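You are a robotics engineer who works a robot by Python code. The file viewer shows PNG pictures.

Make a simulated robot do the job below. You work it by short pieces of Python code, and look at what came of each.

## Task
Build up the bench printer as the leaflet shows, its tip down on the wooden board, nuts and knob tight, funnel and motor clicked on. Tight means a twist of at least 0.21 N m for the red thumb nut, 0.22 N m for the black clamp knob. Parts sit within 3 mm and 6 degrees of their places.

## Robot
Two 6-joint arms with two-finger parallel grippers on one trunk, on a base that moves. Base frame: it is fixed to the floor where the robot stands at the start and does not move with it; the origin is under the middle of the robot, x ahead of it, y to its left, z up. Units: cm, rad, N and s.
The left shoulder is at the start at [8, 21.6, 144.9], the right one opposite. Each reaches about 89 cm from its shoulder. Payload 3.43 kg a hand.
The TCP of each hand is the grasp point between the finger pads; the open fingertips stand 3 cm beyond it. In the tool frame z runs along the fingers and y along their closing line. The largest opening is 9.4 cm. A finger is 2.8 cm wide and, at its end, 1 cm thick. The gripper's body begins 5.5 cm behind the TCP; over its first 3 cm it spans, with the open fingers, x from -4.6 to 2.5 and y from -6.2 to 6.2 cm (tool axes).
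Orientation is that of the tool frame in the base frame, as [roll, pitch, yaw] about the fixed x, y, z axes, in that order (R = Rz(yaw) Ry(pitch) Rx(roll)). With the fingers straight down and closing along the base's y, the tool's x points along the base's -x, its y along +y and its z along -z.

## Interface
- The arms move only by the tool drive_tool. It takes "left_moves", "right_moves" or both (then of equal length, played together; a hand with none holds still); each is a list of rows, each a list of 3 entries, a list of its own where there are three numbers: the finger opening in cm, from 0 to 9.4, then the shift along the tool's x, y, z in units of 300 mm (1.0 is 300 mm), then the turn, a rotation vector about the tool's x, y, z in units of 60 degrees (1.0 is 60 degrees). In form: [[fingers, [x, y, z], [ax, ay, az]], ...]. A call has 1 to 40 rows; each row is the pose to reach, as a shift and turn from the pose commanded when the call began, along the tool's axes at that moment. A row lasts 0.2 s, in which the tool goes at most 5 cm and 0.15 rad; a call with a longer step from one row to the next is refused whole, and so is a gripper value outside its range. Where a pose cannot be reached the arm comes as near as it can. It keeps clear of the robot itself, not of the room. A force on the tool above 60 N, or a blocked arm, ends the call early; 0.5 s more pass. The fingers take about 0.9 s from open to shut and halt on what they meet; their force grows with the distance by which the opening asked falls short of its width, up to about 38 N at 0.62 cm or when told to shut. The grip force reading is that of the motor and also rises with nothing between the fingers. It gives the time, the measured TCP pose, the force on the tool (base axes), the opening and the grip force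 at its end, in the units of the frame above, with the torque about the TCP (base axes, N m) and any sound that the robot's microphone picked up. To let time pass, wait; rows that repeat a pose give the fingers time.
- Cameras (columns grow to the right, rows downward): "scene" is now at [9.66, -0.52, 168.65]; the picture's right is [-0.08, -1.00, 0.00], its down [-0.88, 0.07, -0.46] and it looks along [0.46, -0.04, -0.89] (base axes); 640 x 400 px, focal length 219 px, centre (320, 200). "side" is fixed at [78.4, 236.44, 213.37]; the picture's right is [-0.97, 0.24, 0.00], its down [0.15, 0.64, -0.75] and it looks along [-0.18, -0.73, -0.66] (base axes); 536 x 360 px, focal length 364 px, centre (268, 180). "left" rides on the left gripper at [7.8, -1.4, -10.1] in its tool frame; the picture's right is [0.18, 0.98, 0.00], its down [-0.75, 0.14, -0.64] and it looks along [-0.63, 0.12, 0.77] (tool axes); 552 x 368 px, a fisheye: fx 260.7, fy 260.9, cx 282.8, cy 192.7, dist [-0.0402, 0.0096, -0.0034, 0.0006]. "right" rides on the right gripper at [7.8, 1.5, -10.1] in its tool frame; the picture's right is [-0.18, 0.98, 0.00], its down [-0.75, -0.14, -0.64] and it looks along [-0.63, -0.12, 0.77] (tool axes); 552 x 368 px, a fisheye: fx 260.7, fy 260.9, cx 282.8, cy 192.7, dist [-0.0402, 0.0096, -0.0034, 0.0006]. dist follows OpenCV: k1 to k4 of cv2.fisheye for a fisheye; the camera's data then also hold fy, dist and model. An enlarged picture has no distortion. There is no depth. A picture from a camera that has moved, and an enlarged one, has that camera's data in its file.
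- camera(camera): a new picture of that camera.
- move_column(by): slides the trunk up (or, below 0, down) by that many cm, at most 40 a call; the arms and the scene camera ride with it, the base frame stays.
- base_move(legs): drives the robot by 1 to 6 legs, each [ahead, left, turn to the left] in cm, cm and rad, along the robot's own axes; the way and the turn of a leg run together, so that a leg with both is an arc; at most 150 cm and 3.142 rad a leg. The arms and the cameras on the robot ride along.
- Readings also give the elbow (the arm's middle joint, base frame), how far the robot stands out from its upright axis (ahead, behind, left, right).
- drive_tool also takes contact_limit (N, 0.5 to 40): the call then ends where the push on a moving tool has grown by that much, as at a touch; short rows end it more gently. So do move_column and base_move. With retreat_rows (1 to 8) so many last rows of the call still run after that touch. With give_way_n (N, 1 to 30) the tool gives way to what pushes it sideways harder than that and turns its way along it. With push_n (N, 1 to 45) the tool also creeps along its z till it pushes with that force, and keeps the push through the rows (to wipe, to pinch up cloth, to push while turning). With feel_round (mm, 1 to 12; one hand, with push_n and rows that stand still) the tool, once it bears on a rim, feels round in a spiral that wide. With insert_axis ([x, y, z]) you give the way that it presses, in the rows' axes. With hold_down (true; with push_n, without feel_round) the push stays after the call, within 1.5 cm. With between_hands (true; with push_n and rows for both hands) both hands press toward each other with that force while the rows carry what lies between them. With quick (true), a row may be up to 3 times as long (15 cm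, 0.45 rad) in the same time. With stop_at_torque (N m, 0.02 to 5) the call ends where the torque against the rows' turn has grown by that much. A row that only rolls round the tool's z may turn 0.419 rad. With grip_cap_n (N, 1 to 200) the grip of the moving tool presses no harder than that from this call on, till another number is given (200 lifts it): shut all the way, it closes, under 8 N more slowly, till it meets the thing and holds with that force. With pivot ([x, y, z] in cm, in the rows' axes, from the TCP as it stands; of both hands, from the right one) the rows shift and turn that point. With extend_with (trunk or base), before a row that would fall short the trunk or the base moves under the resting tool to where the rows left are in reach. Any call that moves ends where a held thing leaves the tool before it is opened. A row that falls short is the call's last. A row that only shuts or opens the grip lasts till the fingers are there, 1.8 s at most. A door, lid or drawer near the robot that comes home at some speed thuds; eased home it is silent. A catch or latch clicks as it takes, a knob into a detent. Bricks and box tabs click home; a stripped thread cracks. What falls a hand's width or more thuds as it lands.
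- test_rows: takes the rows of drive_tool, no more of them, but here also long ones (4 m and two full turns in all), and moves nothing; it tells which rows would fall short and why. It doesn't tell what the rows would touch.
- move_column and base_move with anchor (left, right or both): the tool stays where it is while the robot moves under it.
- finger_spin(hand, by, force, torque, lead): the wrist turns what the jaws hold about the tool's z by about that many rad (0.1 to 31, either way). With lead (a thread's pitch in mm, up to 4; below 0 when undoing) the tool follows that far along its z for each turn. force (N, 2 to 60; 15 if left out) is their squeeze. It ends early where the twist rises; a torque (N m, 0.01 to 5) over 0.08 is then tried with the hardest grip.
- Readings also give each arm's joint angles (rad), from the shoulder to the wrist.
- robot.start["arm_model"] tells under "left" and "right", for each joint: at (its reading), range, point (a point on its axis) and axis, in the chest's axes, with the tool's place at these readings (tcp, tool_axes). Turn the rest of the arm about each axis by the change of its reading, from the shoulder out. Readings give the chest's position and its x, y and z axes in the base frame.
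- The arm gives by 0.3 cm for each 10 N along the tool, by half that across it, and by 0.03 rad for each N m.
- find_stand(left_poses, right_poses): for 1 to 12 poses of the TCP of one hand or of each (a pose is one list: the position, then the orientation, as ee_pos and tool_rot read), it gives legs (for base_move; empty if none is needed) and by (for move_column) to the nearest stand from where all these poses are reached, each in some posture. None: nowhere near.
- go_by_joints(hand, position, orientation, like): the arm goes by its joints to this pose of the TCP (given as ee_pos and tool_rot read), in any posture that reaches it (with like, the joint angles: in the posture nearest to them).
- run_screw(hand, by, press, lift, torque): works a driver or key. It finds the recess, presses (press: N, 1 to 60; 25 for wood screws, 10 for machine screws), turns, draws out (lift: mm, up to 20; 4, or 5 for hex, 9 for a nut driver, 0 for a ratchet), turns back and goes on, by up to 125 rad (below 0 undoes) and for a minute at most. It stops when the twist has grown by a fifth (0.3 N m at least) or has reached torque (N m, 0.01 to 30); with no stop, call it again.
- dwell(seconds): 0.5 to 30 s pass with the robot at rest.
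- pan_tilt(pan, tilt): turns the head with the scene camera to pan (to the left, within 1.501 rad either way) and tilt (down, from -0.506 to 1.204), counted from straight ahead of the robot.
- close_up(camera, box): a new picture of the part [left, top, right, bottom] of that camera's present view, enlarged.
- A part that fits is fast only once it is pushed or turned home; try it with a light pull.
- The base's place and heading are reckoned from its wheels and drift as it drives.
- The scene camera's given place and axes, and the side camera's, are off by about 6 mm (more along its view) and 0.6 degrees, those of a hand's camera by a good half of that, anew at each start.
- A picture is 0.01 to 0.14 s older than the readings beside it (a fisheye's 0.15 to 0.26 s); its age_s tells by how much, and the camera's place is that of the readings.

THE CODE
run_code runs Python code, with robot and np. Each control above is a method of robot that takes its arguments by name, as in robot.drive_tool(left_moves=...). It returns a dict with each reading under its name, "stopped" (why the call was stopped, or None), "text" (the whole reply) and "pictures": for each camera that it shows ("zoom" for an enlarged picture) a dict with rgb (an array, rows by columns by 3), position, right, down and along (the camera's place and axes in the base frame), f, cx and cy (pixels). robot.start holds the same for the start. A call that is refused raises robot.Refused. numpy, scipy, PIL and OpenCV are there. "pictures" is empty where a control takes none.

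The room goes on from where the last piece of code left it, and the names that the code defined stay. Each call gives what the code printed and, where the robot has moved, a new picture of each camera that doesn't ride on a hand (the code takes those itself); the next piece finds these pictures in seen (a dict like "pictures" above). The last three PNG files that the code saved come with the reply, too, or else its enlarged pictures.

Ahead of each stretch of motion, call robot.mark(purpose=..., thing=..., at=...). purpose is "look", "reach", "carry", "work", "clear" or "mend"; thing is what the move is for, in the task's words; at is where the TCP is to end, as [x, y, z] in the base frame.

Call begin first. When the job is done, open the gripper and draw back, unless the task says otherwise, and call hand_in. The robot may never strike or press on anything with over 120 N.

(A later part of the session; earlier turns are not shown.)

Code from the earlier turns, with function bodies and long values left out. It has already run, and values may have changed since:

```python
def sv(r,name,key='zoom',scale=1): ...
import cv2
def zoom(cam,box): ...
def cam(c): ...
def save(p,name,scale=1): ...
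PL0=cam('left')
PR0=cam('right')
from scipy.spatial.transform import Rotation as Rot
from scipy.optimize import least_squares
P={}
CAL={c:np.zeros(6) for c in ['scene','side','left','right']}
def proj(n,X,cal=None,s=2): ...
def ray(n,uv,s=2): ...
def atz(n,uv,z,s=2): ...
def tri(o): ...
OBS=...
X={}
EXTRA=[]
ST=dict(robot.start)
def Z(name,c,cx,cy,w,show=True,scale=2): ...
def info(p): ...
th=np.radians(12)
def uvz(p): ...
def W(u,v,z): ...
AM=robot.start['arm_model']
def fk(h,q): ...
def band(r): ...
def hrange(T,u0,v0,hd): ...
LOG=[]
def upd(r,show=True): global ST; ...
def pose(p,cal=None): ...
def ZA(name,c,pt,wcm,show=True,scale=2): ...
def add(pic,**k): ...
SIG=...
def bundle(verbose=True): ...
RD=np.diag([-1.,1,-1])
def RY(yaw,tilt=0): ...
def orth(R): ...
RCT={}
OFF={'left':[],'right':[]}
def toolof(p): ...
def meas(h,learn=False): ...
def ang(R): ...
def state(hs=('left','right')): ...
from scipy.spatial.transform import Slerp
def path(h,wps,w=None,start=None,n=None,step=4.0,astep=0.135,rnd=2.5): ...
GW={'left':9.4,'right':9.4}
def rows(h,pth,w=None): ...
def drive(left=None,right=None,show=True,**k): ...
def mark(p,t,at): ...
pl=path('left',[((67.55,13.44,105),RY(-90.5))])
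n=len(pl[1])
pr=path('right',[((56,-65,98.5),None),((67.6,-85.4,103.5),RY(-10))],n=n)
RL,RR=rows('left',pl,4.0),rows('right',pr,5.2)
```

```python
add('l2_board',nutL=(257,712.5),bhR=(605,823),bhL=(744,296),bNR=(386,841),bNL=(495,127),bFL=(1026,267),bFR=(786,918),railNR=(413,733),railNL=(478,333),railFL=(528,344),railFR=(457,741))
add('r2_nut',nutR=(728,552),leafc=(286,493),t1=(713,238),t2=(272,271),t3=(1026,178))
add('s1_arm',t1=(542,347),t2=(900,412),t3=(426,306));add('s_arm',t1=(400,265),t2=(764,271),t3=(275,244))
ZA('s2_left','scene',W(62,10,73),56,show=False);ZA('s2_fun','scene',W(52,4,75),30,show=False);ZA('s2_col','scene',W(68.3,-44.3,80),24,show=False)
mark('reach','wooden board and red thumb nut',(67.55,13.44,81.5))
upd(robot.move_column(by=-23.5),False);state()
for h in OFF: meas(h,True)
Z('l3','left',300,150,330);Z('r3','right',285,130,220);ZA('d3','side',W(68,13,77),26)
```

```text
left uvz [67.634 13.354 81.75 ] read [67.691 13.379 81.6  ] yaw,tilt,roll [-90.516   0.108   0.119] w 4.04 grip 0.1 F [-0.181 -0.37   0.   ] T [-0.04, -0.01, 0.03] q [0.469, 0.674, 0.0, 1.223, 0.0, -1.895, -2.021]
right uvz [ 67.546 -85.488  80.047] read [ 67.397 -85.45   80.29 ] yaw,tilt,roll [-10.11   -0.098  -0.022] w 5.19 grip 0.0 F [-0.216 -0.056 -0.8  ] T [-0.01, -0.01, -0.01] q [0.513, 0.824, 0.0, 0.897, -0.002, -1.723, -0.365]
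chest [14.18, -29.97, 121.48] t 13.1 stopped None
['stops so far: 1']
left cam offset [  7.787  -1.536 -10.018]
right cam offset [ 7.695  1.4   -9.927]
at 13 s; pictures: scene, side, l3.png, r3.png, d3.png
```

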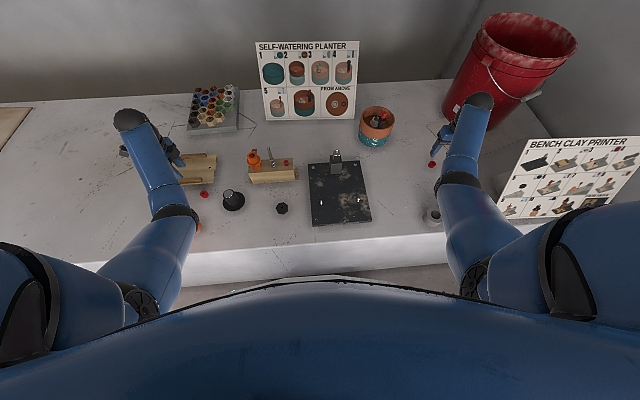

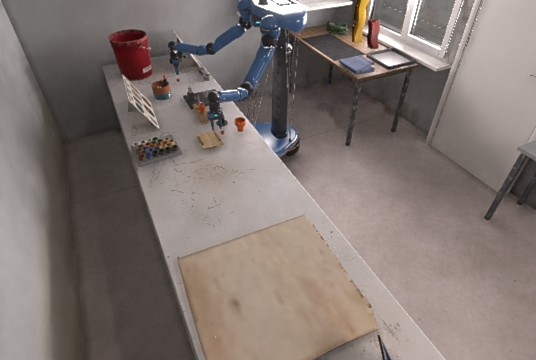

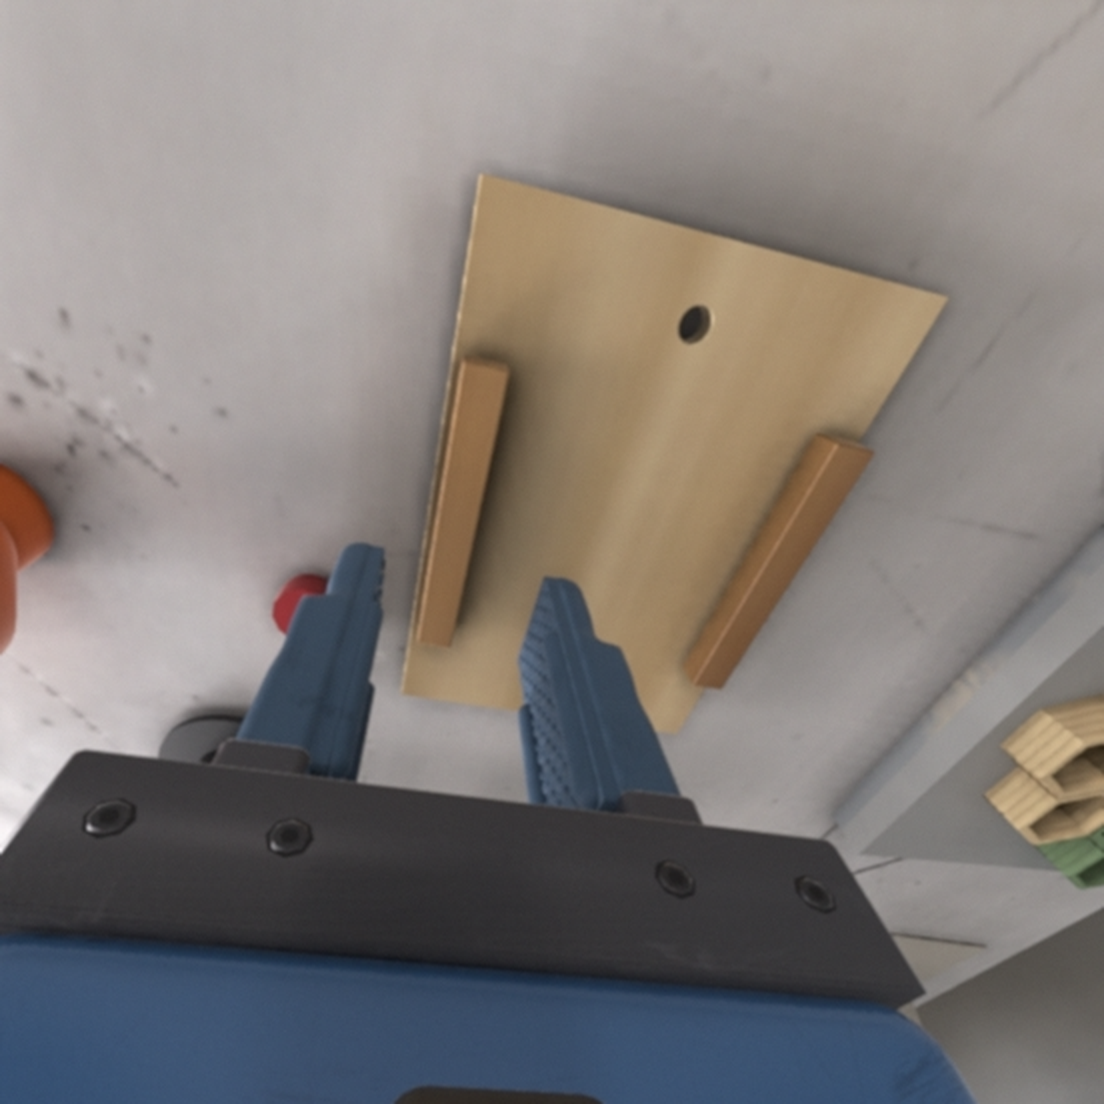

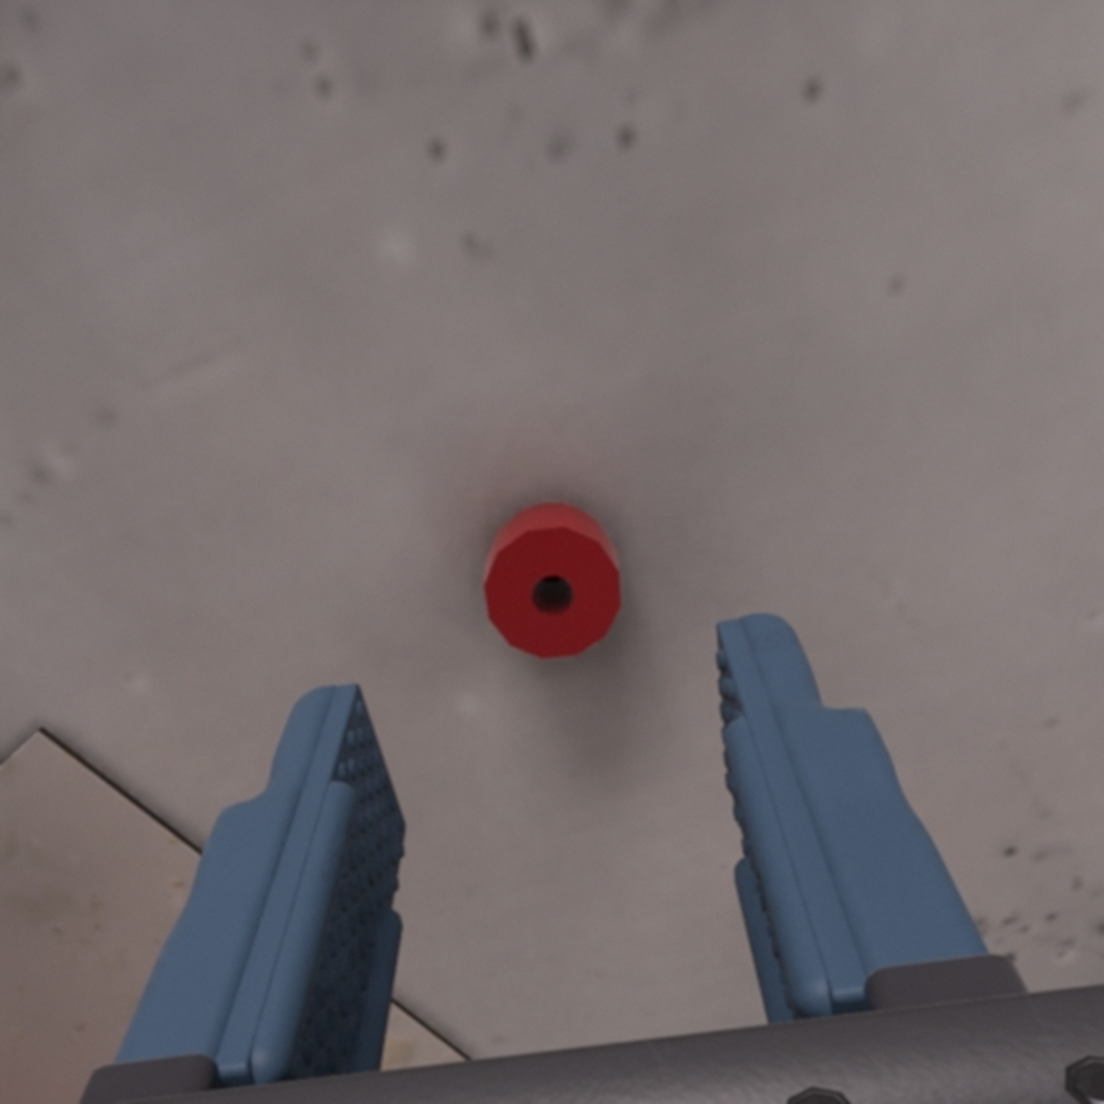

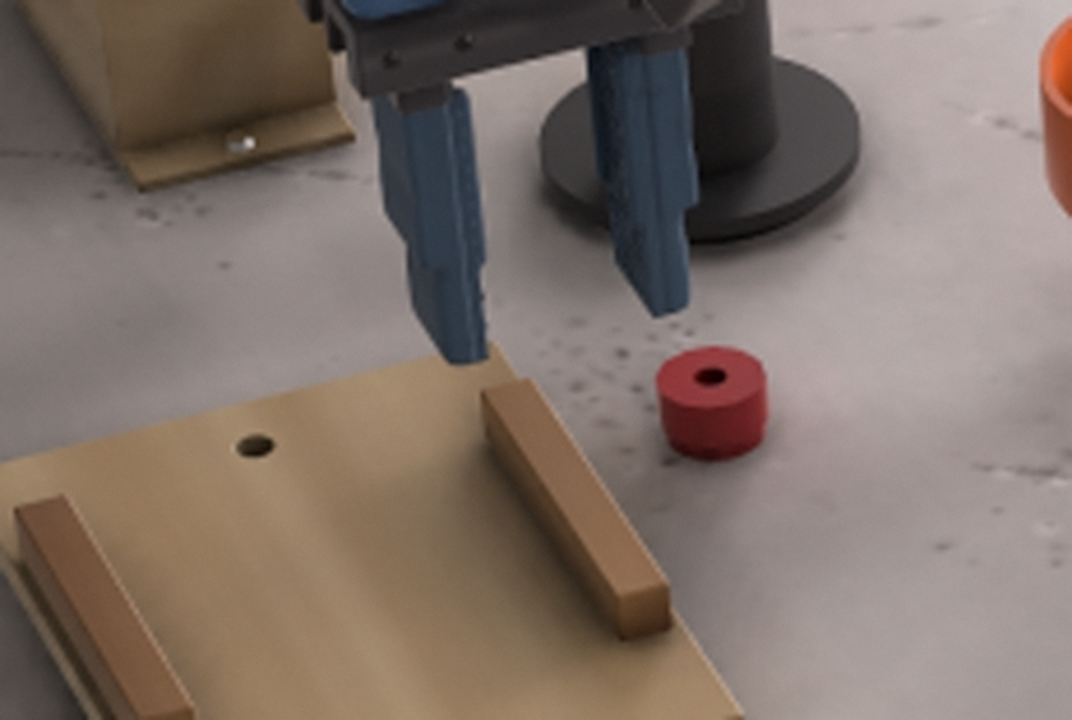

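```python
OFF={'left':[np.array([7.79,-1.45,-10.08])],'right':[np.array([7.79,1.45,-10.08])]}
add('l3',bhL=(697,324.5),bNR=(403,693),bNL=(479,174),bFL=(948,297),bFR=(678,733),railNR=(417,643),railNL=(461,361),railFL=(509,370),railFR=(449,647))
add('r3',nutR=(552.5,595),t1=(524,39),t4=(626,137),t5=(436,149),t6=(812,89))
add('r2_nut',t4=(766,289),t5=(667,295),t6=(860,265));add('s1_arm',t4=(502,311),t5=(581,325))
FO=[('l3',4.04,1,-1,(385,548)),('l3',4.04,1,1,(546,576)),('l3',4.04,-1,1,(518,660)),('l2_board',4.04,1,-1,(286,941)),('l2_board',4.04,1,1,(678,1012)),
('l_board',9.39,1,1,(777,892)),('l_board',9.39,-1,1,(695,1070)),('l_rack',9.39,1,-1,(1089,711)),('l1_rack',9.39,1,-1,(469,850)),('l1_rack',9.39,-1,-1,(476,1033)),
('r3',5.19,1,-1,(358,684)),('r3',5.19,-1,-1,(406,826)),('r3',5.19,1,1,(717,624)),('r2_nut',5.19,1,-1,(528,914)),('r2_nut',5.19,-1,-1,(579,1066)),('r2_nut',5.19,1,1,(919,849)),
('r_base',9.4,1,-1,(97,415)),('r_base',9.4,-1,-1,(178,600)),('r_base',9.4,1,1,(936,275)),('r_base',9.4,-1,1,(929,487)),('r_floor',9.4,1,-1,(206,748)),('r_floor',9.4,1,1,(714,662)),('r1_base',9.4,1,1,(414,826))]
FO=[(a,toolof(P[a]),w,sx,sy,uv) for a,w,sx,sy,uv in FO]+[('d3',toolof(P['l3']),4.04,1,1,(488,358)),('d3',toolof(P['l3']),4.04,1,-1,(655,318))]
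CAL['fing']=np.zeros(6);SIG['fing']=[.15,.06,.03,1,1,1]
def fres(D,cal):
    e=cal['fing'];r=[];c2=dict(cal);c2['odo']=np.zeros(6)
    for a,(c,R),w,sx,sy,uv in FO:
        r.append((proj(a,c+R@np.array([sx*(1.4+e[0]),sy*(w/2+e[1]),3+e[2]]),cal if P[a]['cam']=='side' else c2)-uv)/(2.5 if sx>0 else 5))
    return np.concatenate(r)
def flat(D,cal):
    r=[]
    for g,s in((['sp1','sp2','sp3','sp4','sp5','sp6'],.02),(['t1','t2','t3','t4','t5','t6'],.02),(['nutL','nutR'],.03),(['studL','studR'],.02),(['bhR','bhL','bNR','bFR','bNL','bFL'],.04)):
        z=np.array([D[n][2] for n in g]);r+=list((z-z.mean())/s)
    return np.array(r)
EXTRA[:]=[fres,flat]
bundle();print(fres(X,CAL).reshape(-1,2).T)
```

```text
scene [ 0.132  0.215 -0.848] [-0.187 -0.123 -0.63 ] sd [0.101 0.161 0.077] [0.085 0.053 0.033]
side [ 0.011 -0.213 -0.317] [-0.196  0.115  0.059] sd [0.214 0.19  0.332] [0.047 0.055 0.063]
left [0.11  0.052 0.566] [ 0.239  0.076 -0.078] sd [0.017 0.029 0.051] [0.038 0.028 0.034]
right [-0.158  0.103 -0.216] [ 0.068 -0.005 -0.056] sd [0.015 0.031 0.054] [0.052 0.032 0.032]
odo [ 0.271 -0.733 -0.019] [-0.006  0.002 -0.401] sd [0.015 0.013 0.017] [0.016 0.017 0.02 ]
fing [-0.053  0.076  0.003] [-0. -0.  0.] sd [0.016 0.014 0.03 ] [57.296 57.296 57.296]
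nutL [61.977  7.592 71.463] [0.023 0.029 0.057] {}
bhR [73.558  6.394 72.073] [0.025 0.028 0.057] {}
bhL [73.692 20.389 72.075] [0.026 0.026 0.057] {'l2_board': 5.5}
bNR [66.597  4.486 72.042] [0.024 0.027 0.056] {}
bFR [80.505  4.368 72.076] [0.03  0.032 0.059] {'s_left': 3.1, 'l1_board': 4.3}
bNL [66.742 22.432 72.056] [0.028 0.028 0.057] {'l2_board': 4.3, 'l3': 5.5}
bFL [80.638 22.3   72.094] [0.035 0.031 0.059] {'l2_board': 6.9, 'l3': 3.8}
knob [ 53.034 -22.517  71.46 ] [0.029 0.026 0.057] {}
motor [57.849 -4.128 76.636] [0.026 0.028 0.067] {}
auger [ 68.457 -20.347  87.717] [0.035 0.028 0.067] {}
barrel [ 68.485 -13.884  83.762] [0.032 0.025 0.066] {}
tab [ 72.836 -13.911  81.17 ] [0.033 0.028 0.065] {}
rNL [ 65.669 -10.93   77.208] [0.03  0.025 0.069] {}
rNR [ 65.554 -27.873  77.207] [0.031 0.024 0.063] {}
rFR [ 71.479 -27.918  77.169] [0.036 0.025 0.068] {}
rFL [ 71.509 -10.953  77.351] [0.037 0.029 0.076] {}
cstud [ 68.324 -44.405  83.793] [0.041 0.036 0.065] {}
studL [ 53.389 -37.342  73.618] [0.038 0.032 0.06 ] {}
studR [ 53.33  -51.356  73.609] [0.044 0.044 0.061] {}
pNL [ 45.081 -33.287  71.229] [0.035 0.033 0.062] {}
pFL [ 72.301 -33.539  71.335] [0.042 0.032 0.076] {}
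pFR [ 72.23  -55.456  71.233] [0.056 0.041 0.085] {}
boltL [ 69.928 -35.681  71.808] [0.042 0.03  0.077] {}
ahole [ 43.907 -81.902  73.573] [0.064 0.075 0.096] {}
aring [ 43.94  -77.595  73.68 ] [0.074 0.088 0.119] {}
aFL [ 46.307 -90.196  73.587] [0.069 0.084 0.105] {}
aFR [ 46.319 -95.102  73.618] [0.071 0.087 0.101] {}
aNR [ 41.497 -95.132  73.535] [0.07  0.09  0.101] {}
aNL [ 41.431 -90.048  73.734] [0.071 0.094 0.106] {}
nutR [ 67.713 -85.576  71.466] [0.045 0.043 0.066] {'r2_nut': 7.2, 'r3': 3.6}
leafc [ 60.756 -99.927  69.722] [0.065 0.072 0.105] {'d_arm': 4.4}
sp1 [ 66.665 -37.632  71.316] [0.036 0.027 0.057] {}
sp2 [ 47.205 -34.659  71.319] [0.034 0.03  0.056] {}
pin [ 68.475 -25.442  78.781] [0.031 0.025 0.062] {}
boltR [ 69.773 -53.233  71.859] [0.233 0.05  0.36 ] {}
pNR [ 44.971 -55.284  71.008] [0.085 0.056 0.339] {}
sp3 [ 55.434 -42.562  71.319] [0.043 0.035 0.057] {}
sp4 [ 45.243 -53.984  71.318] [0.049 0.043 0.059] {}
sp5 [ 57.048 -46.467  71.318] [0.051 0.038 0.058] {}
sp6 [ 48.324 -40.851  71.319] [0.038 0.033 0.057] {}
railNR [66.881  8.421 73.309] [0.026 0.032 0.065] {}
railNL [67.026 18.421 73.392] [0.03  0.031 0.067] {'l2_board': 4.8, 'l3': 6.2}
railFL [68.312 18.45  73.474] [0.027 0.028 0.066] {'l2_board': 4.8}
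railFR [68.255  8.504 73.455] [0.026 0.031 0.065] {}
t1 [ 59.589 -83.028  69.935] [0.035 0.031 0.096] {'r2_nut': 7.3, 's1_arm': 3.5}
t2 [ 55.389 -96.562  69.931] [0.066 0.059 0.098] {'r2_nut': 4.1, 's_arm': 3.5}
t3 [ 60.326 -77.901  69.972] [0.138 0.094 0.1  ] {'r2_nut': 143.5, 's1_arm': 34.6, 's_arm': 33.9}
t4 [ 61.336 -81.895  69.94 ] [0.036 0.032 0.098] {'r2_nut': 7.5, 's1_arm': 3.7}
t5 [ 60.375 -84.903  69.939] [0.037 0.034 0.098] {'r2_nut': 7.7}
t6 [ 61.817 -78.893  69.944] [0.036 0.035 0.099] {'r2_nut': 8.2}
[[-0.109 -0.974 -0.057  0.354 -1.412 -1.163 -0.104  0.236  0.111 -0.094  0.018  0.048  0.021  0.381  0.457 -0.094 -0.643 -0.523  0.977  0.729 -0.267  0.588
   1.038  0.777 -0.309]
 [ 0.001 -0.065 -0.579  0.853 -0.38  -0.275 -0.753  0.161 -0.345  0.429  0.068  0.242 -0.466  0.272  0.799 -0.367  0.657 -0.303 -0.956 -0.75  -0.139 -0.601
  -0.176 -0.663 -1.168]]
at 13 s; pictures: none, as the robot has not moved
```

```python
del OBS['t3'];X.pop('t3')
def flat(D,cal):
    r=[]
    for g,s in((['sp1','sp2','sp3','sp4','sp5','sp6'],.02),(['t1','t2','t4','t5','t6'],.02),(['nutL','nutR'],.03),(['studL','studR'],.02),(['bhR','bhL','bNR','bFR','bNL','bFL'],.04)):
        z=np.array([D[n][2] for n in g]);r+=list((z-z.mean())/s)
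    return np.array(r)
EXTRA[:]=[fres,flat]
P['l2_board']['sig']=6;P['r2_nut']['sig']=8
def shift(a,b):
    g=lambda n:cv2.cvtColor(P[n]['rgb'],cv2.COLOR_RGB2GRAY).astype('f4')[:280]
    return cv2.phaseCorrelate(g(a),g(b))
Z('l3b','left',300,150,330,show=False);Z('r3b','right',285,130,220,show=False)
print(shift('l3','l3b'),shift('r3','r3b'),P['l3']['position'],P['l3b']['position'],P['l3b']['age_s'])
bundle(['nutR','nutL','studL','studR','t1','sp3','bhR','bhL','railNR','railNL','railFL','railFR','cstud','knob'])
for uv in [(484,585),(622,600),(552.5,595)]: print(uvz(atz('r3',uv,X['nutR'][2])))
print(uvz(atz('r3',(552,502),70)))
```

```text
((0.018636031534413178, 0.004757519885515649), 1.010101551534953) ((0.0019186505865604886, -0.0022049870698879204), 0.9705250233779719) [60.35 34.5  91.6 ] [60.35 34.5  91.6 ] 0.219
scene [ 0.228  0.223 -0.79 ] [-0.181 -0.182 -0.699] sd [0.103 0.163 0.079] [0.086 0.055 0.032]
side [0.002 0.021 0.035] [-0.114  0.131 -0.053] sd [0.215 0.188 0.33 ] [0.047 0.056 0.064]
left [0.084 0.083 0.575] [ 0.341  0.155 -0.105] sd [0.017 0.03  0.056] [0.056 0.032 0.033]
right [-0.155  0.068 -0.212] [-0.04   0.038 -0.147] sd [0.015 0.031 0.054] [0.053 0.031 0.032]
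odo [ 0.245 -0.768 -0.012] [-0.002  0.003 -0.41 ] sd [0.016 0.013 0.017] [0.016 0.017 0.019]
fing [-0.054  0.075  0.001] [ 0. -0. -0.] sd [0.016 0.014 0.03 ] [57.296 57.296 57.296]
nutL [61.908  7.559 71.505] [0.027 0.033 0.057] {'l2_board': 5.5}
bhR [73.487  6.399 72.091] [0.03  0.034 0.058] {'l2_board': 3.3}
bhL [73.606 20.392 72.096] [0.028 0.032 0.059] {'l2_board': 9.3}
bFR [80.441  4.415 72.092] [0.034 0.038 0.06 ] {'s_left': 3.1, 'l1_board': 3.5}
bNL [66.644 22.397 72.079] [0.028 0.032 0.058] {'l2_board': 9.8}
bFL [80.532 22.328 72.109] [0.033 0.034 0.061] {'l2_board': 10.6}
knob [ 53.01  -22.536  71.492] [0.029 0.027 0.056] {}
auger [ 68.444 -20.35   87.71 ] [0.036 0.029 0.068] {'l_rack': 3.1}
cstud [ 68.327 -44.388  83.793] [0.042 0.036 0.065] {}
studL [ 53.388 -37.352  73.652] [0.037 0.033 0.059] {}
studR [ 53.348 -51.344  73.642] [0.044 0.045 0.06 ] {}
pNL [ 45.08  -33.319  71.259] [0.035 0.034 0.062] {'d_base': 3.4}
aNL [ 41.488 -89.935  73.866] [0.07  0.093 0.107] {'d_arm': 3.1}
nutR [ 67.707 -85.499  71.515] [0.043 0.031 0.066] {'r2_nut': 10.4}
leafc [ 60.724 -99.619  69.969] [0.078 0.09  0.109] {'r2_nut': 10.0}
sp3 [ 55.444 -42.564  71.354] [0.042 0.035 0.057] {}
railNR [66.816  8.406 73.332] [0.029 0.038 0.066] {'l2_board': 4.9}
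railNL [66.923 18.375 73.417] [0.031 0.036 0.066] {'l2_board': 10.5, 'l3': 3.1}
railFL [68.231 18.426 73.502] [0.028 0.034 0.066] {'l2_board': 9.1}
railFR [68.191  8.506 73.473] [0.03  0.038 0.066] {'l2_board': 3.5}
t1 [ 59.606 -83.012  69.828] [0.034 0.026 0.091] {'r2_nut': 9.6}
t2 [ 55.45  -96.492  69.825] [0.071 0.064 0.093] {'r2_nut': 8.3}
t4 [ 61.35  -81.871  69.826] [0.035 0.027 0.093] {'r2_nut': 10.0}
t5 [ 60.393 -84.889  69.827] [0.035 0.028 0.093] {'r2_nut': 10.0}
t6 [ 61.822 -78.86   69.826] [0.033 0.033 0.094] {'r2_nut': 11.0}
[ 67.027 -86.692  71.515]
[ 68.283 -84.223  71.515]
[ 67.697 -85.491  71.515]
[ 66.463 -85.037  70.   ]
at 13 s; pictures: 085_zoom.png, 086_zoom.png
```

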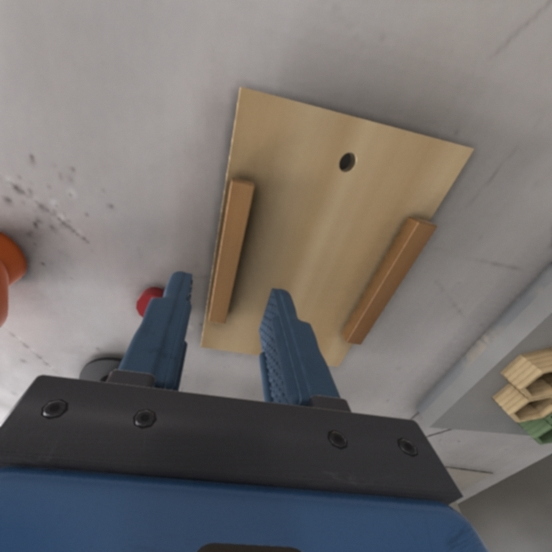

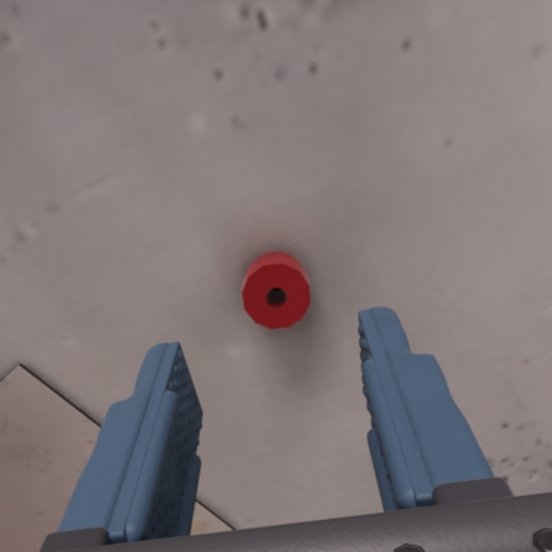

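```python
import time
def go(h,wps,w=None,n=None,hold=0,**k):
    kk={a:k.pop(a) for a in('step','astep','rnd') if a in k}
    m=rows(h,path(h,wps,n=n,**kk),w);m+=[m[-1]]*hold
    return drive(**{h:m},**k)
def still(w,n=1): return [[float(w),[0,0,0],[0,0,0]]]*n
state()
mark('reach','wooden board and red thumb nut',(67.55,13.43,75.3))
RL=rows('left',path('left',[((67.56,13.45,75.28),RY(-90.48))],n=6));RR=rows('right',path('right',[((67.70,-85.49,73.22),RY(-11))],n=6))
drive(RL,RR)
time.sleep(0.6)
Z('l4','left',300,150,330);Z('r4','right',285,160,130);ZA('d4','side',W(68,13,73),22)
state()
```

```text
left uvz [67.605 13.377 81.538] read [67.691 13.379 81.6  ] yaw,tilt,roll [-90.516   0.108   0.119] w 4.04 grip 0.1 F [-0.181 -0.37   0.   ] T [-0.04, -0.01, 0.03] q [0.469, 0.674, 0.0, 1.223, 0.0, -1.895, -2.021]
right uvz [ 67.481 -85.516  80.137] read [ 67.397 -85.45   80.29 ] yaw,tilt,roll [-10.11   -0.098  -0.022] w 5.19 grip 0.0 F [-0.216 -0.056 -0.8  ] T [-0.01, -0.01, -0.01] q [0.513, 0.824, 0.0, 0.897, -0.002, -1.723, -0.365]
chest [14.18, -29.97, 121.48] t 13.1 stopped None
['stops so far: 1']
left uvz [67.564 13.372 75.183] read [67.575 13.362 75.32 ] yaw,tilt,roll [-90.499   0.075   0.119] w 4.04 grip 0.1 F [-0.071  0.628 -0.1  ] T [0.01, 0.04, 0.01] q [0.471, 0.644, 0.0, 1.079, 0.0, -1.721, -2.025]
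right uvz [ 67.671 -85.444  73.189] read [ 67.701 -85.556  73.09 ] yaw,tilt,roll [-11.175   0.157   0.116] w 5.19 grip 0.2 F [0.789 0.344 0.2  ] T [0.03, -0.01, -0.01] q [0.513, 0.862, 0.0, 0.602, 0.002, -1.463, -0.346]
chest [14.21, -29.98, 121.48] t 14.7 stopped None
['stops so far: 1']
left uvz [67.564 13.372 75.183] read [67.575 13.362 75.32 ] yaw,tilt,roll [-90.499   0.075   0.119] w 4.04 grip 0.1 F [-0.071  0.628 -0.1  ] T [0.01, 0.04, 0.01] q [0.471, 0.644, 0.0, 1.079, 0.0, -1.721, -2.025]
right uvz [ 67.671 -85.444  73.189] read [ 67.701 -85.556  73.09 ] yaw,tilt,roll [-11.175   0.157   0.116] w 5.19 grip 0.2 F [0.789 0.344 0.2  ] T [0.03, -0.01, -0.01] q [0.513, 0.862, 0.0, 0.602, 0.002, -1.463, -0.346]
chest [14.21, -29.98, 121.48] t 14.7 stopped None
['stops so far: 1']
at 15 s; pictures: scene, side, l4.png, r4.png, d4.png
```

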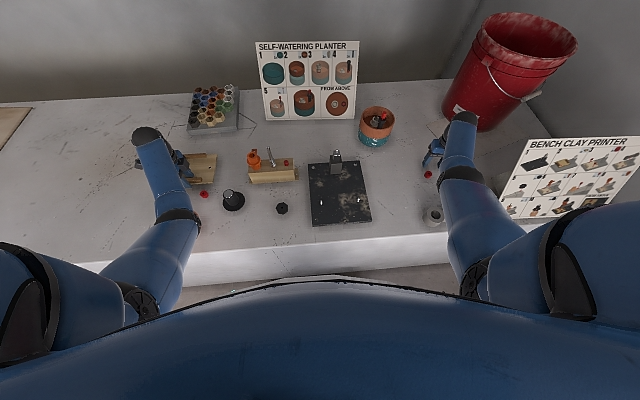

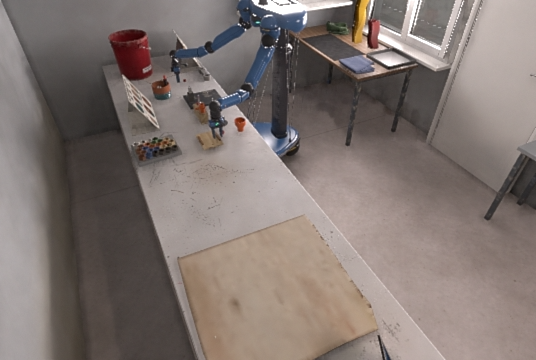

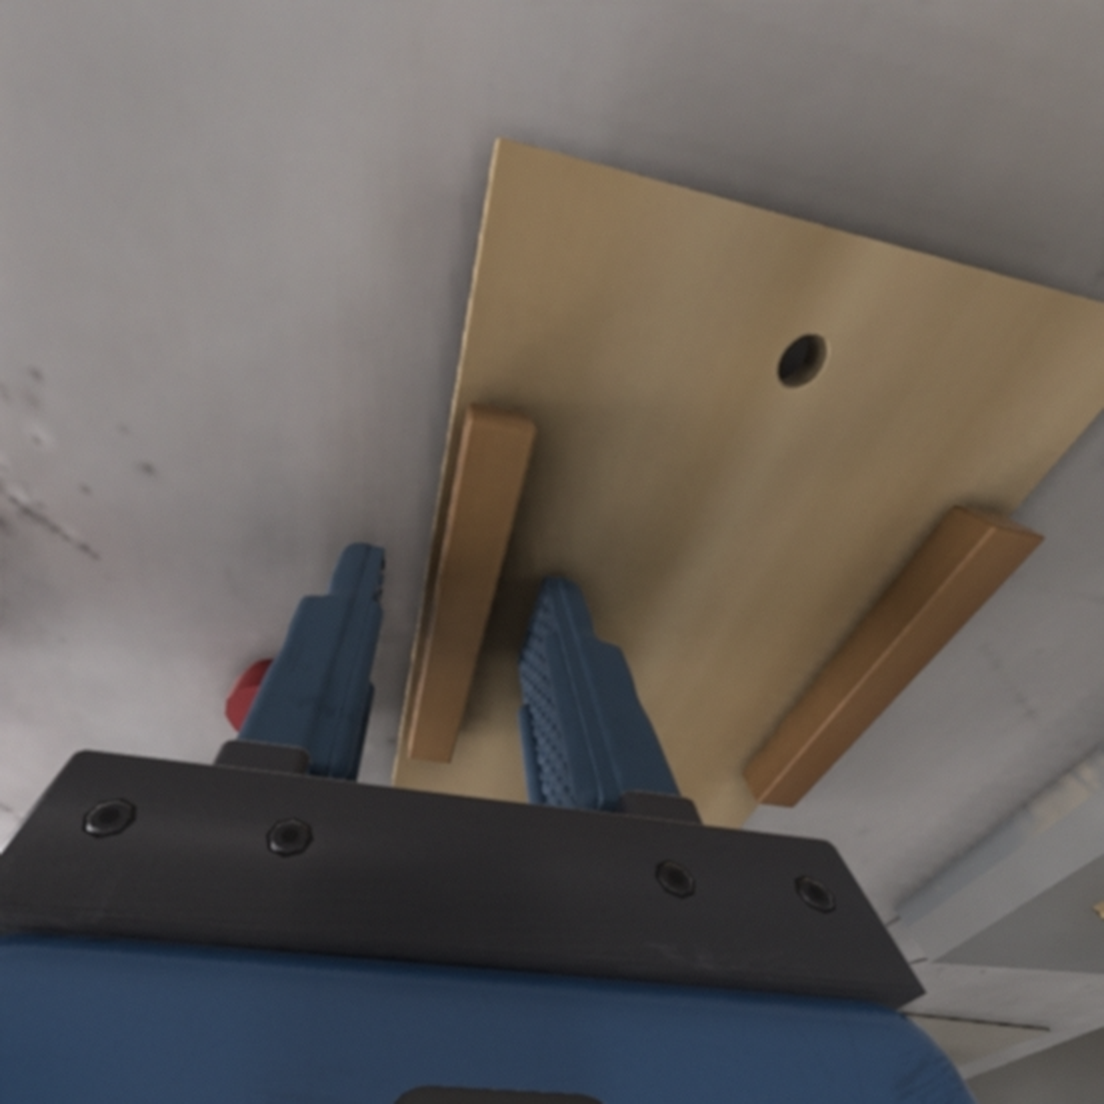

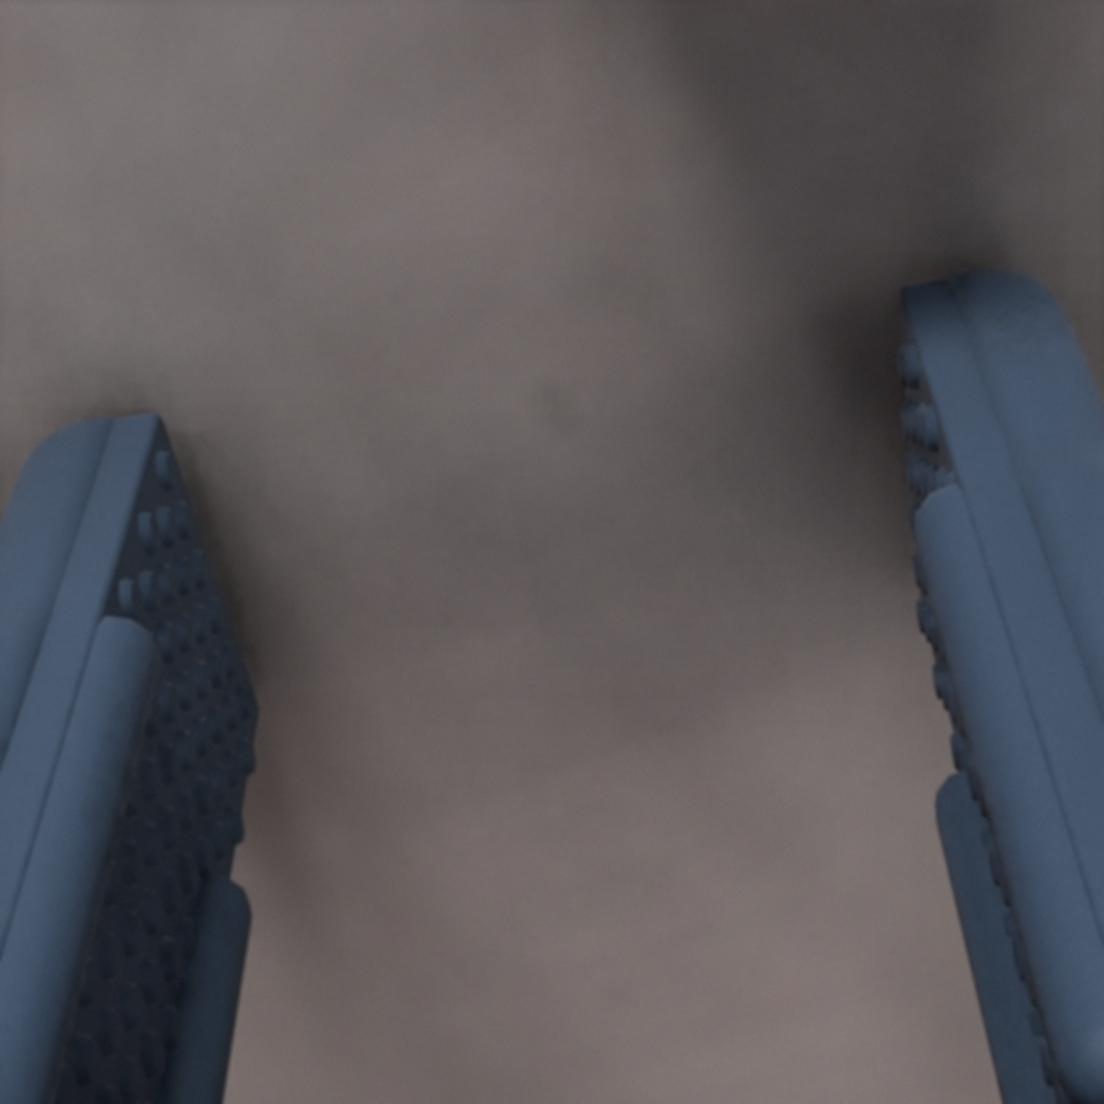

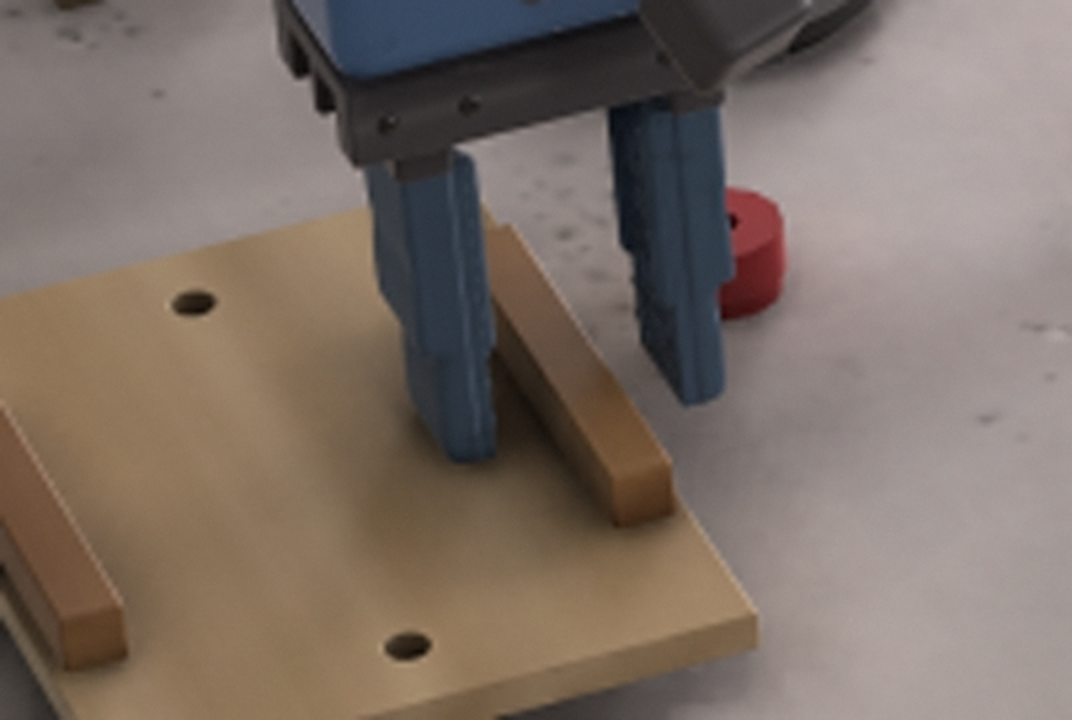

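```python
Z('r4b','right',285,100,260);ZA('s4','scene',W(63,-83,72),24);ZA('d4b','side',W(63,-83,72),30)
print(LOG[-1]['text'])
```

```text
clock: 14.7
left_ee_pos: [63.32, 27.12, 75.32]
left_tool_rot: [3.141, -0.001, 1.771]
left_contact_force: [-0.2, 0.6, -0.1]
left_ft_torque: [0.01, 0.04, 0.01]
left_gripper_width: 4.04
left_finger_force: 0.1
left_joint angles: [0.471, 0.644, 0.0, 1.079, 0.0, -1.721, -2.025]
left_elbow: [37.84, 7.85, 94.63]
right_ee_pos: [84.01, -69.61, 73.09]
right_tool_rot: [3.14, 0.002, -3.126]
right_contact_force: [0.7, 0.5, 0.2]
right_ft_torque: [0.03, -0.01, -0.01]
right_gripper_width: 5.19
right_finger_force: 0.2
right_joint angles: [0.513, 0.862, 0.0, 0.602, 0.002, -1.463, -0.346]
right_elbow: [54.48, -59.01, 100.66]
left joints allow a turn about the tool's z of: [0.873, -4.887]
right joints allow a turn about the tool's z of: [3.316, -2.618]
trunk travel left (down, up): [-54.5, 29.5]
robot x, y, heading: [14.48, -30.07, 0.184]
stands out: [66.5, 38.2, 57.7, 56.7]
chest position: [14.21, -29.98, 121.48]
chest axes: [[0.9834, 0.1813, -0.0002], [-0.1813, 0.9834, 0.0001], [0.0002, -0.0001, 1.0]]
head pan, tilt: [-0.079, 1.091]
stops so far: 1
at 15 s; pictures: r4b.png, s4.png, d4b.png
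```

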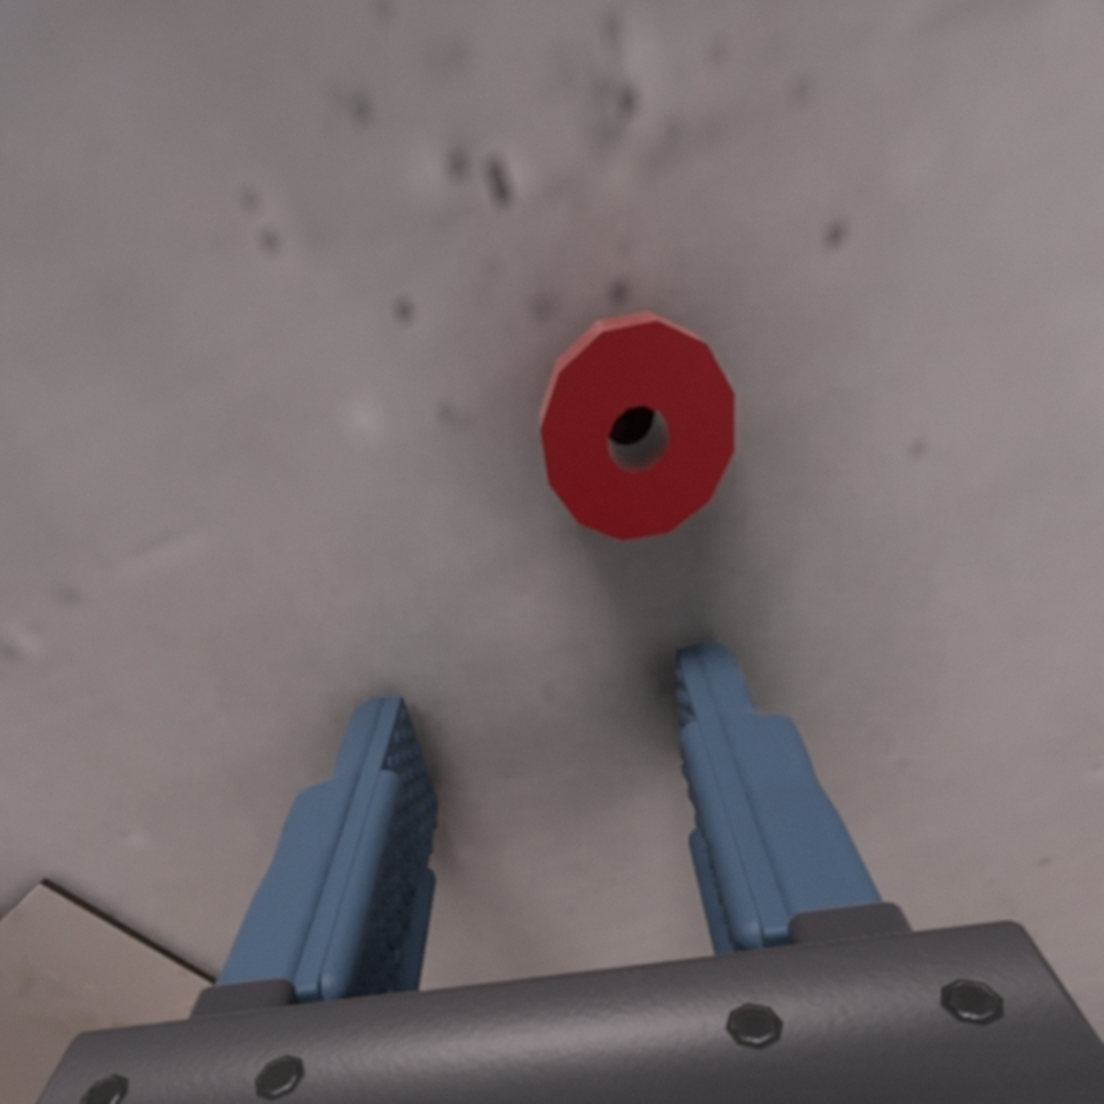

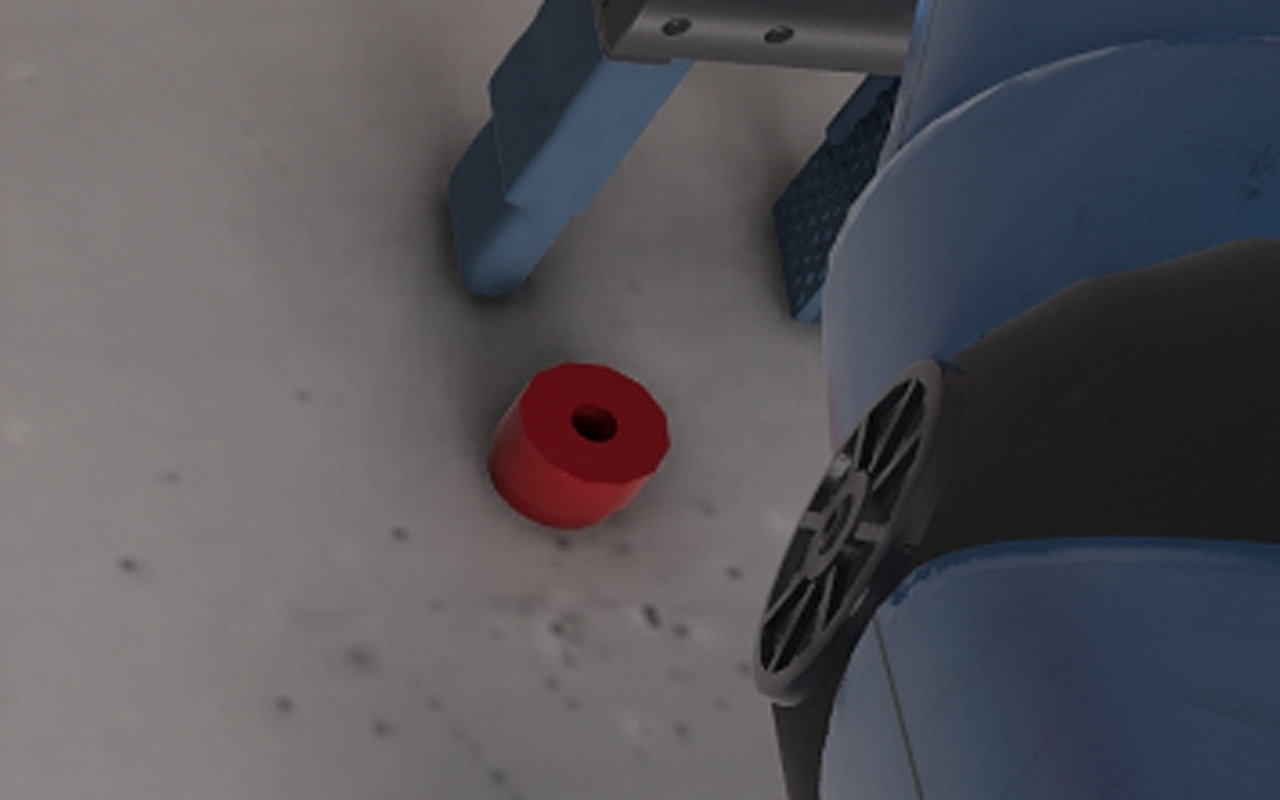

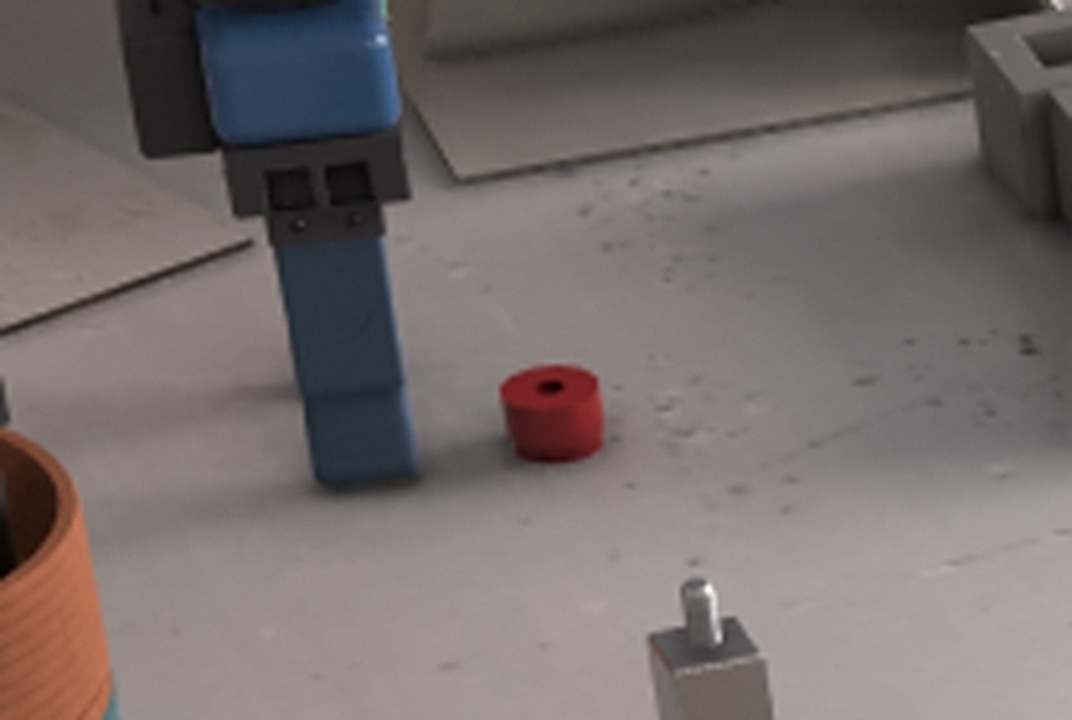

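```python
add('r4b',nutR2=(638,439),t1=(499,182),t4=(620,291),t5=(404,310),t6=(836,235))
add('s4',nutR2=(594.5,423.5),t1=(651,615),t4=(564,542),t5=(734,573),t6=(399,534))
add('d4b',nutR2=(549.5,386.5))
add('l4',bhL=(804.5,360.5),bNL=(497,138));add('d4',bhL=(408,646),bhR=(194,303))
c=toolof(P['r4b'])
FO+=[('r4b',c,5.19,1,-1,(401,697)),('r4b',c,5.19,1,1,(677,650)),('r4',c,5.19,1,-1,(159,413)),('r4',c,5.19,1,1,(902,288)),('r4',c,5.19,-1,-1,(259,708)),('s4',c,5.19,1,-1,(792,318)),('s4',c,5.19,-1,-1,(773,208))]
bundle(['nutR2','nutL','studL','studR','t1','sp3','bhR','bhL','cstud','knob'])
for uv in [(655,320),(708,345),(735,393),(734,450),(711,500),(669,532),(622,540),(578,523),(549,484),(541,430),(559,373),(601,331)]:
    d=uvz(atz('r4b',uv,X['nutR2'][2])-X['nutR2']);print(round(np.hypot(*d[:2]),2),round(np.degrees(np.arctan2(d[1],d[0]))%30,1),end='; ')
print(fres(X,CAL).reshape(-1,2).T)
```

```text
scene [ 0.132  0.093 -0.747] [-0.233 -0.132 -0.73 ] sd [0.084 0.098 0.059] [0.054 0.045 0.022]
side [0.078 0.075 0.245] [-0.092  0.103 -0.044] sd [0.203 0.175 0.315] [0.044 0.053 0.06 ]
left [0.083 0.076 0.559] [ 0.298  0.152 -0.125] sd [0.017 0.028 0.05 ] [0.049 0.03  0.029]
right [-0.164  0.067 -0.213] [-0.097  0.053 -0.16 ] sd [0.012 0.027 0.049] [0.04  0.027 0.028]
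odo [ 0.245 -0.774 -0.015] [-0.006  0.003 -0.412] sd [0.015 0.012 0.016] [0.016 0.017 0.019]
fing [-0.056  0.077  0.   ] [ 0.  0. -0.] sd [0.013 0.011 0.03 ] [57.296 57.296 57.296]
nutL [61.919  7.539 71.527] [0.026 0.031 0.055] {'l2_board': 5.3}
bhR [73.498  6.386 72.108] [0.025 0.032 0.054] {}
bhL [73.617 20.376 72.11 ] [0.022 0.027 0.054] {'l2_board': 8.6}
bFR [80.444  4.403 72.115] [0.033 0.039 0.058] {'s_left': 3.7, 'l1_board': 3.6}
bNL [66.659 22.363 72.098] [0.022 0.028 0.056] {'l2_board': 9.9, 'l3': 3.4}
bFL [80.531 22.321 72.13 ] [0.032 0.032 0.058] {'l2_board': 10.1}
knob [ 53.034 -22.55   71.515] [0.026 0.026 0.054] {}
auger [ 68.449 -20.346  87.743] [0.034 0.028 0.065] {'l_rack': 3.1}
cstud [ 68.342 -44.369  83.836] [0.038 0.032 0.062] {}
studL [ 53.412 -37.362  73.682] [0.034 0.032 0.056] {}
studR [ 53.376 -51.348  73.673] [0.039 0.044 0.058] {}
pNL [ 45.109 -33.337  71.277] [0.03  0.033 0.06 ] {'d_base': 3.6}
nutR [ 67.725 -85.506  71.542] [0.04  0.029 0.063] {'r2_nut': 10.9}
leafc [ 60.757 -99.605  70.037] [0.07  0.085 0.102] {'r2_nut': 10.4}
sp3 [ 55.473 -42.574  71.381] [0.038 0.034 0.054] {}
railNR [66.823  8.393 73.351] [0.028 0.037 0.064] {'l2_board': 4.5}
railNL [66.93  18.364 73.434] [0.031 0.036 0.065] {'l2_board': 9.9, 'l3': 3.7}
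railFL [68.236 18.417 73.518] [0.027 0.033 0.065] {'l2_board': 8.5}
t1 [ 59.628 -83.02   69.898] [0.027 0.016 0.061] {'r2_nut': 10.3}
t2 [ 55.484 -96.483  69.894] [0.062 0.055 0.063] {'r2_nut': 8.7}
t4 [ 61.357 -81.879  69.903] [0.027 0.017 0.062] {'r2_nut': 11.1}
t5 [ 60.404 -84.886  69.897] [0.028 0.018 0.062] {'r2_nut': 11.2}
t6 [ 61.85  -78.874  69.887] [0.027 0.019 0.061] {'r2_nut': 11.5}
nutR2 [ 62.907 -82.239  71.565] [0.032 0.02  0.067] {}
1.39 3.9; 1.39 1.6; 1.4 2.2; 1.39 2.7; 1.41 3.4; 1.39 3.1; 1.38 3.2; 1.39 2.9; 1.38 3.5; 1.37 3.5; 1.38 3.0; 1.39 3.2; [[ 0.068 -0.829 -0.002  0.787 -1.059 -0.984 -0.022  0.581  0.525  0.016 -0.147 -0.092  0.109  0.202  0.304  0.002 -0.963 -0.744  1.174  0.693 -0.461  0.707
   1.173  0.062 -0.797  0.204 -0.583 -0.265 -0.429 -0.349  0.252  0.032]
 [-0.082 -0.07  -0.62   0.65  -0.391 -0.197 -0.808 -0.071 -0.622  0.232 -0.2    0.043 -0.441 -0.019  0.583 -0.34   0.16  -0.626 -0.753 -0.773 -0.44  -0.479
  -0.037  0.067 -0.338 -0.568 -0.239  0.699  0.645  0.286 -0.601 -0.746]]
at 15 s; pictures: none, as the robot has not moved
```

```python
mark('reach','red thumb nut',(62.91,-82.24,73.25))
RR=rows('right',path('right',[((66.9,-83.02,73.27),None),((62.91,-82.24,73.25),RY(-12))],n=8,rnd=0.6))
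RL=rows('left',path('left',[((67.56,13.38,75.28),RY(-90.48))],n=2),[4.0,0.0])
drive(RL,RR)
time.sleep(0.6)
Z('l5','left',300,150,330);Z('r5','right',285,160,130);ZA('s5','scene',W(73,12,73),30)
```

```text
left uvz [67.494 13.455 75.349] read [67.559 13.478 75.39 ] yaw,tilt,roll [-90.452  -0.088   0.025] w 1.31 grip 37.9 F [ 0.756 -0.774 -0.6  ] T [0.03, -0.02, 0.0] q [0.473, 0.648, 0.0, 1.075, 0.0, -1.723, -2.025]
right uvz [ 62.95  -82.432  73.223] read [ 63.004 -82.451  73.19 ] yaw,tilt,roll [-11.612   0.245   0.027] w 5.19 grip 0.1 F [ 0.035 -0.314  0.2  ] T [0.01, 0.0, 0.01] q [0.508, 0.599, 0.0, 1.093, 0.002, -1.686, -0.332]
chest [14.23, -29.95, 121.48] t 16.6 stopped None
['stops so far: 1']
at 17 s; pictures: scene, side, l5.png, r5.png, s5.png
```

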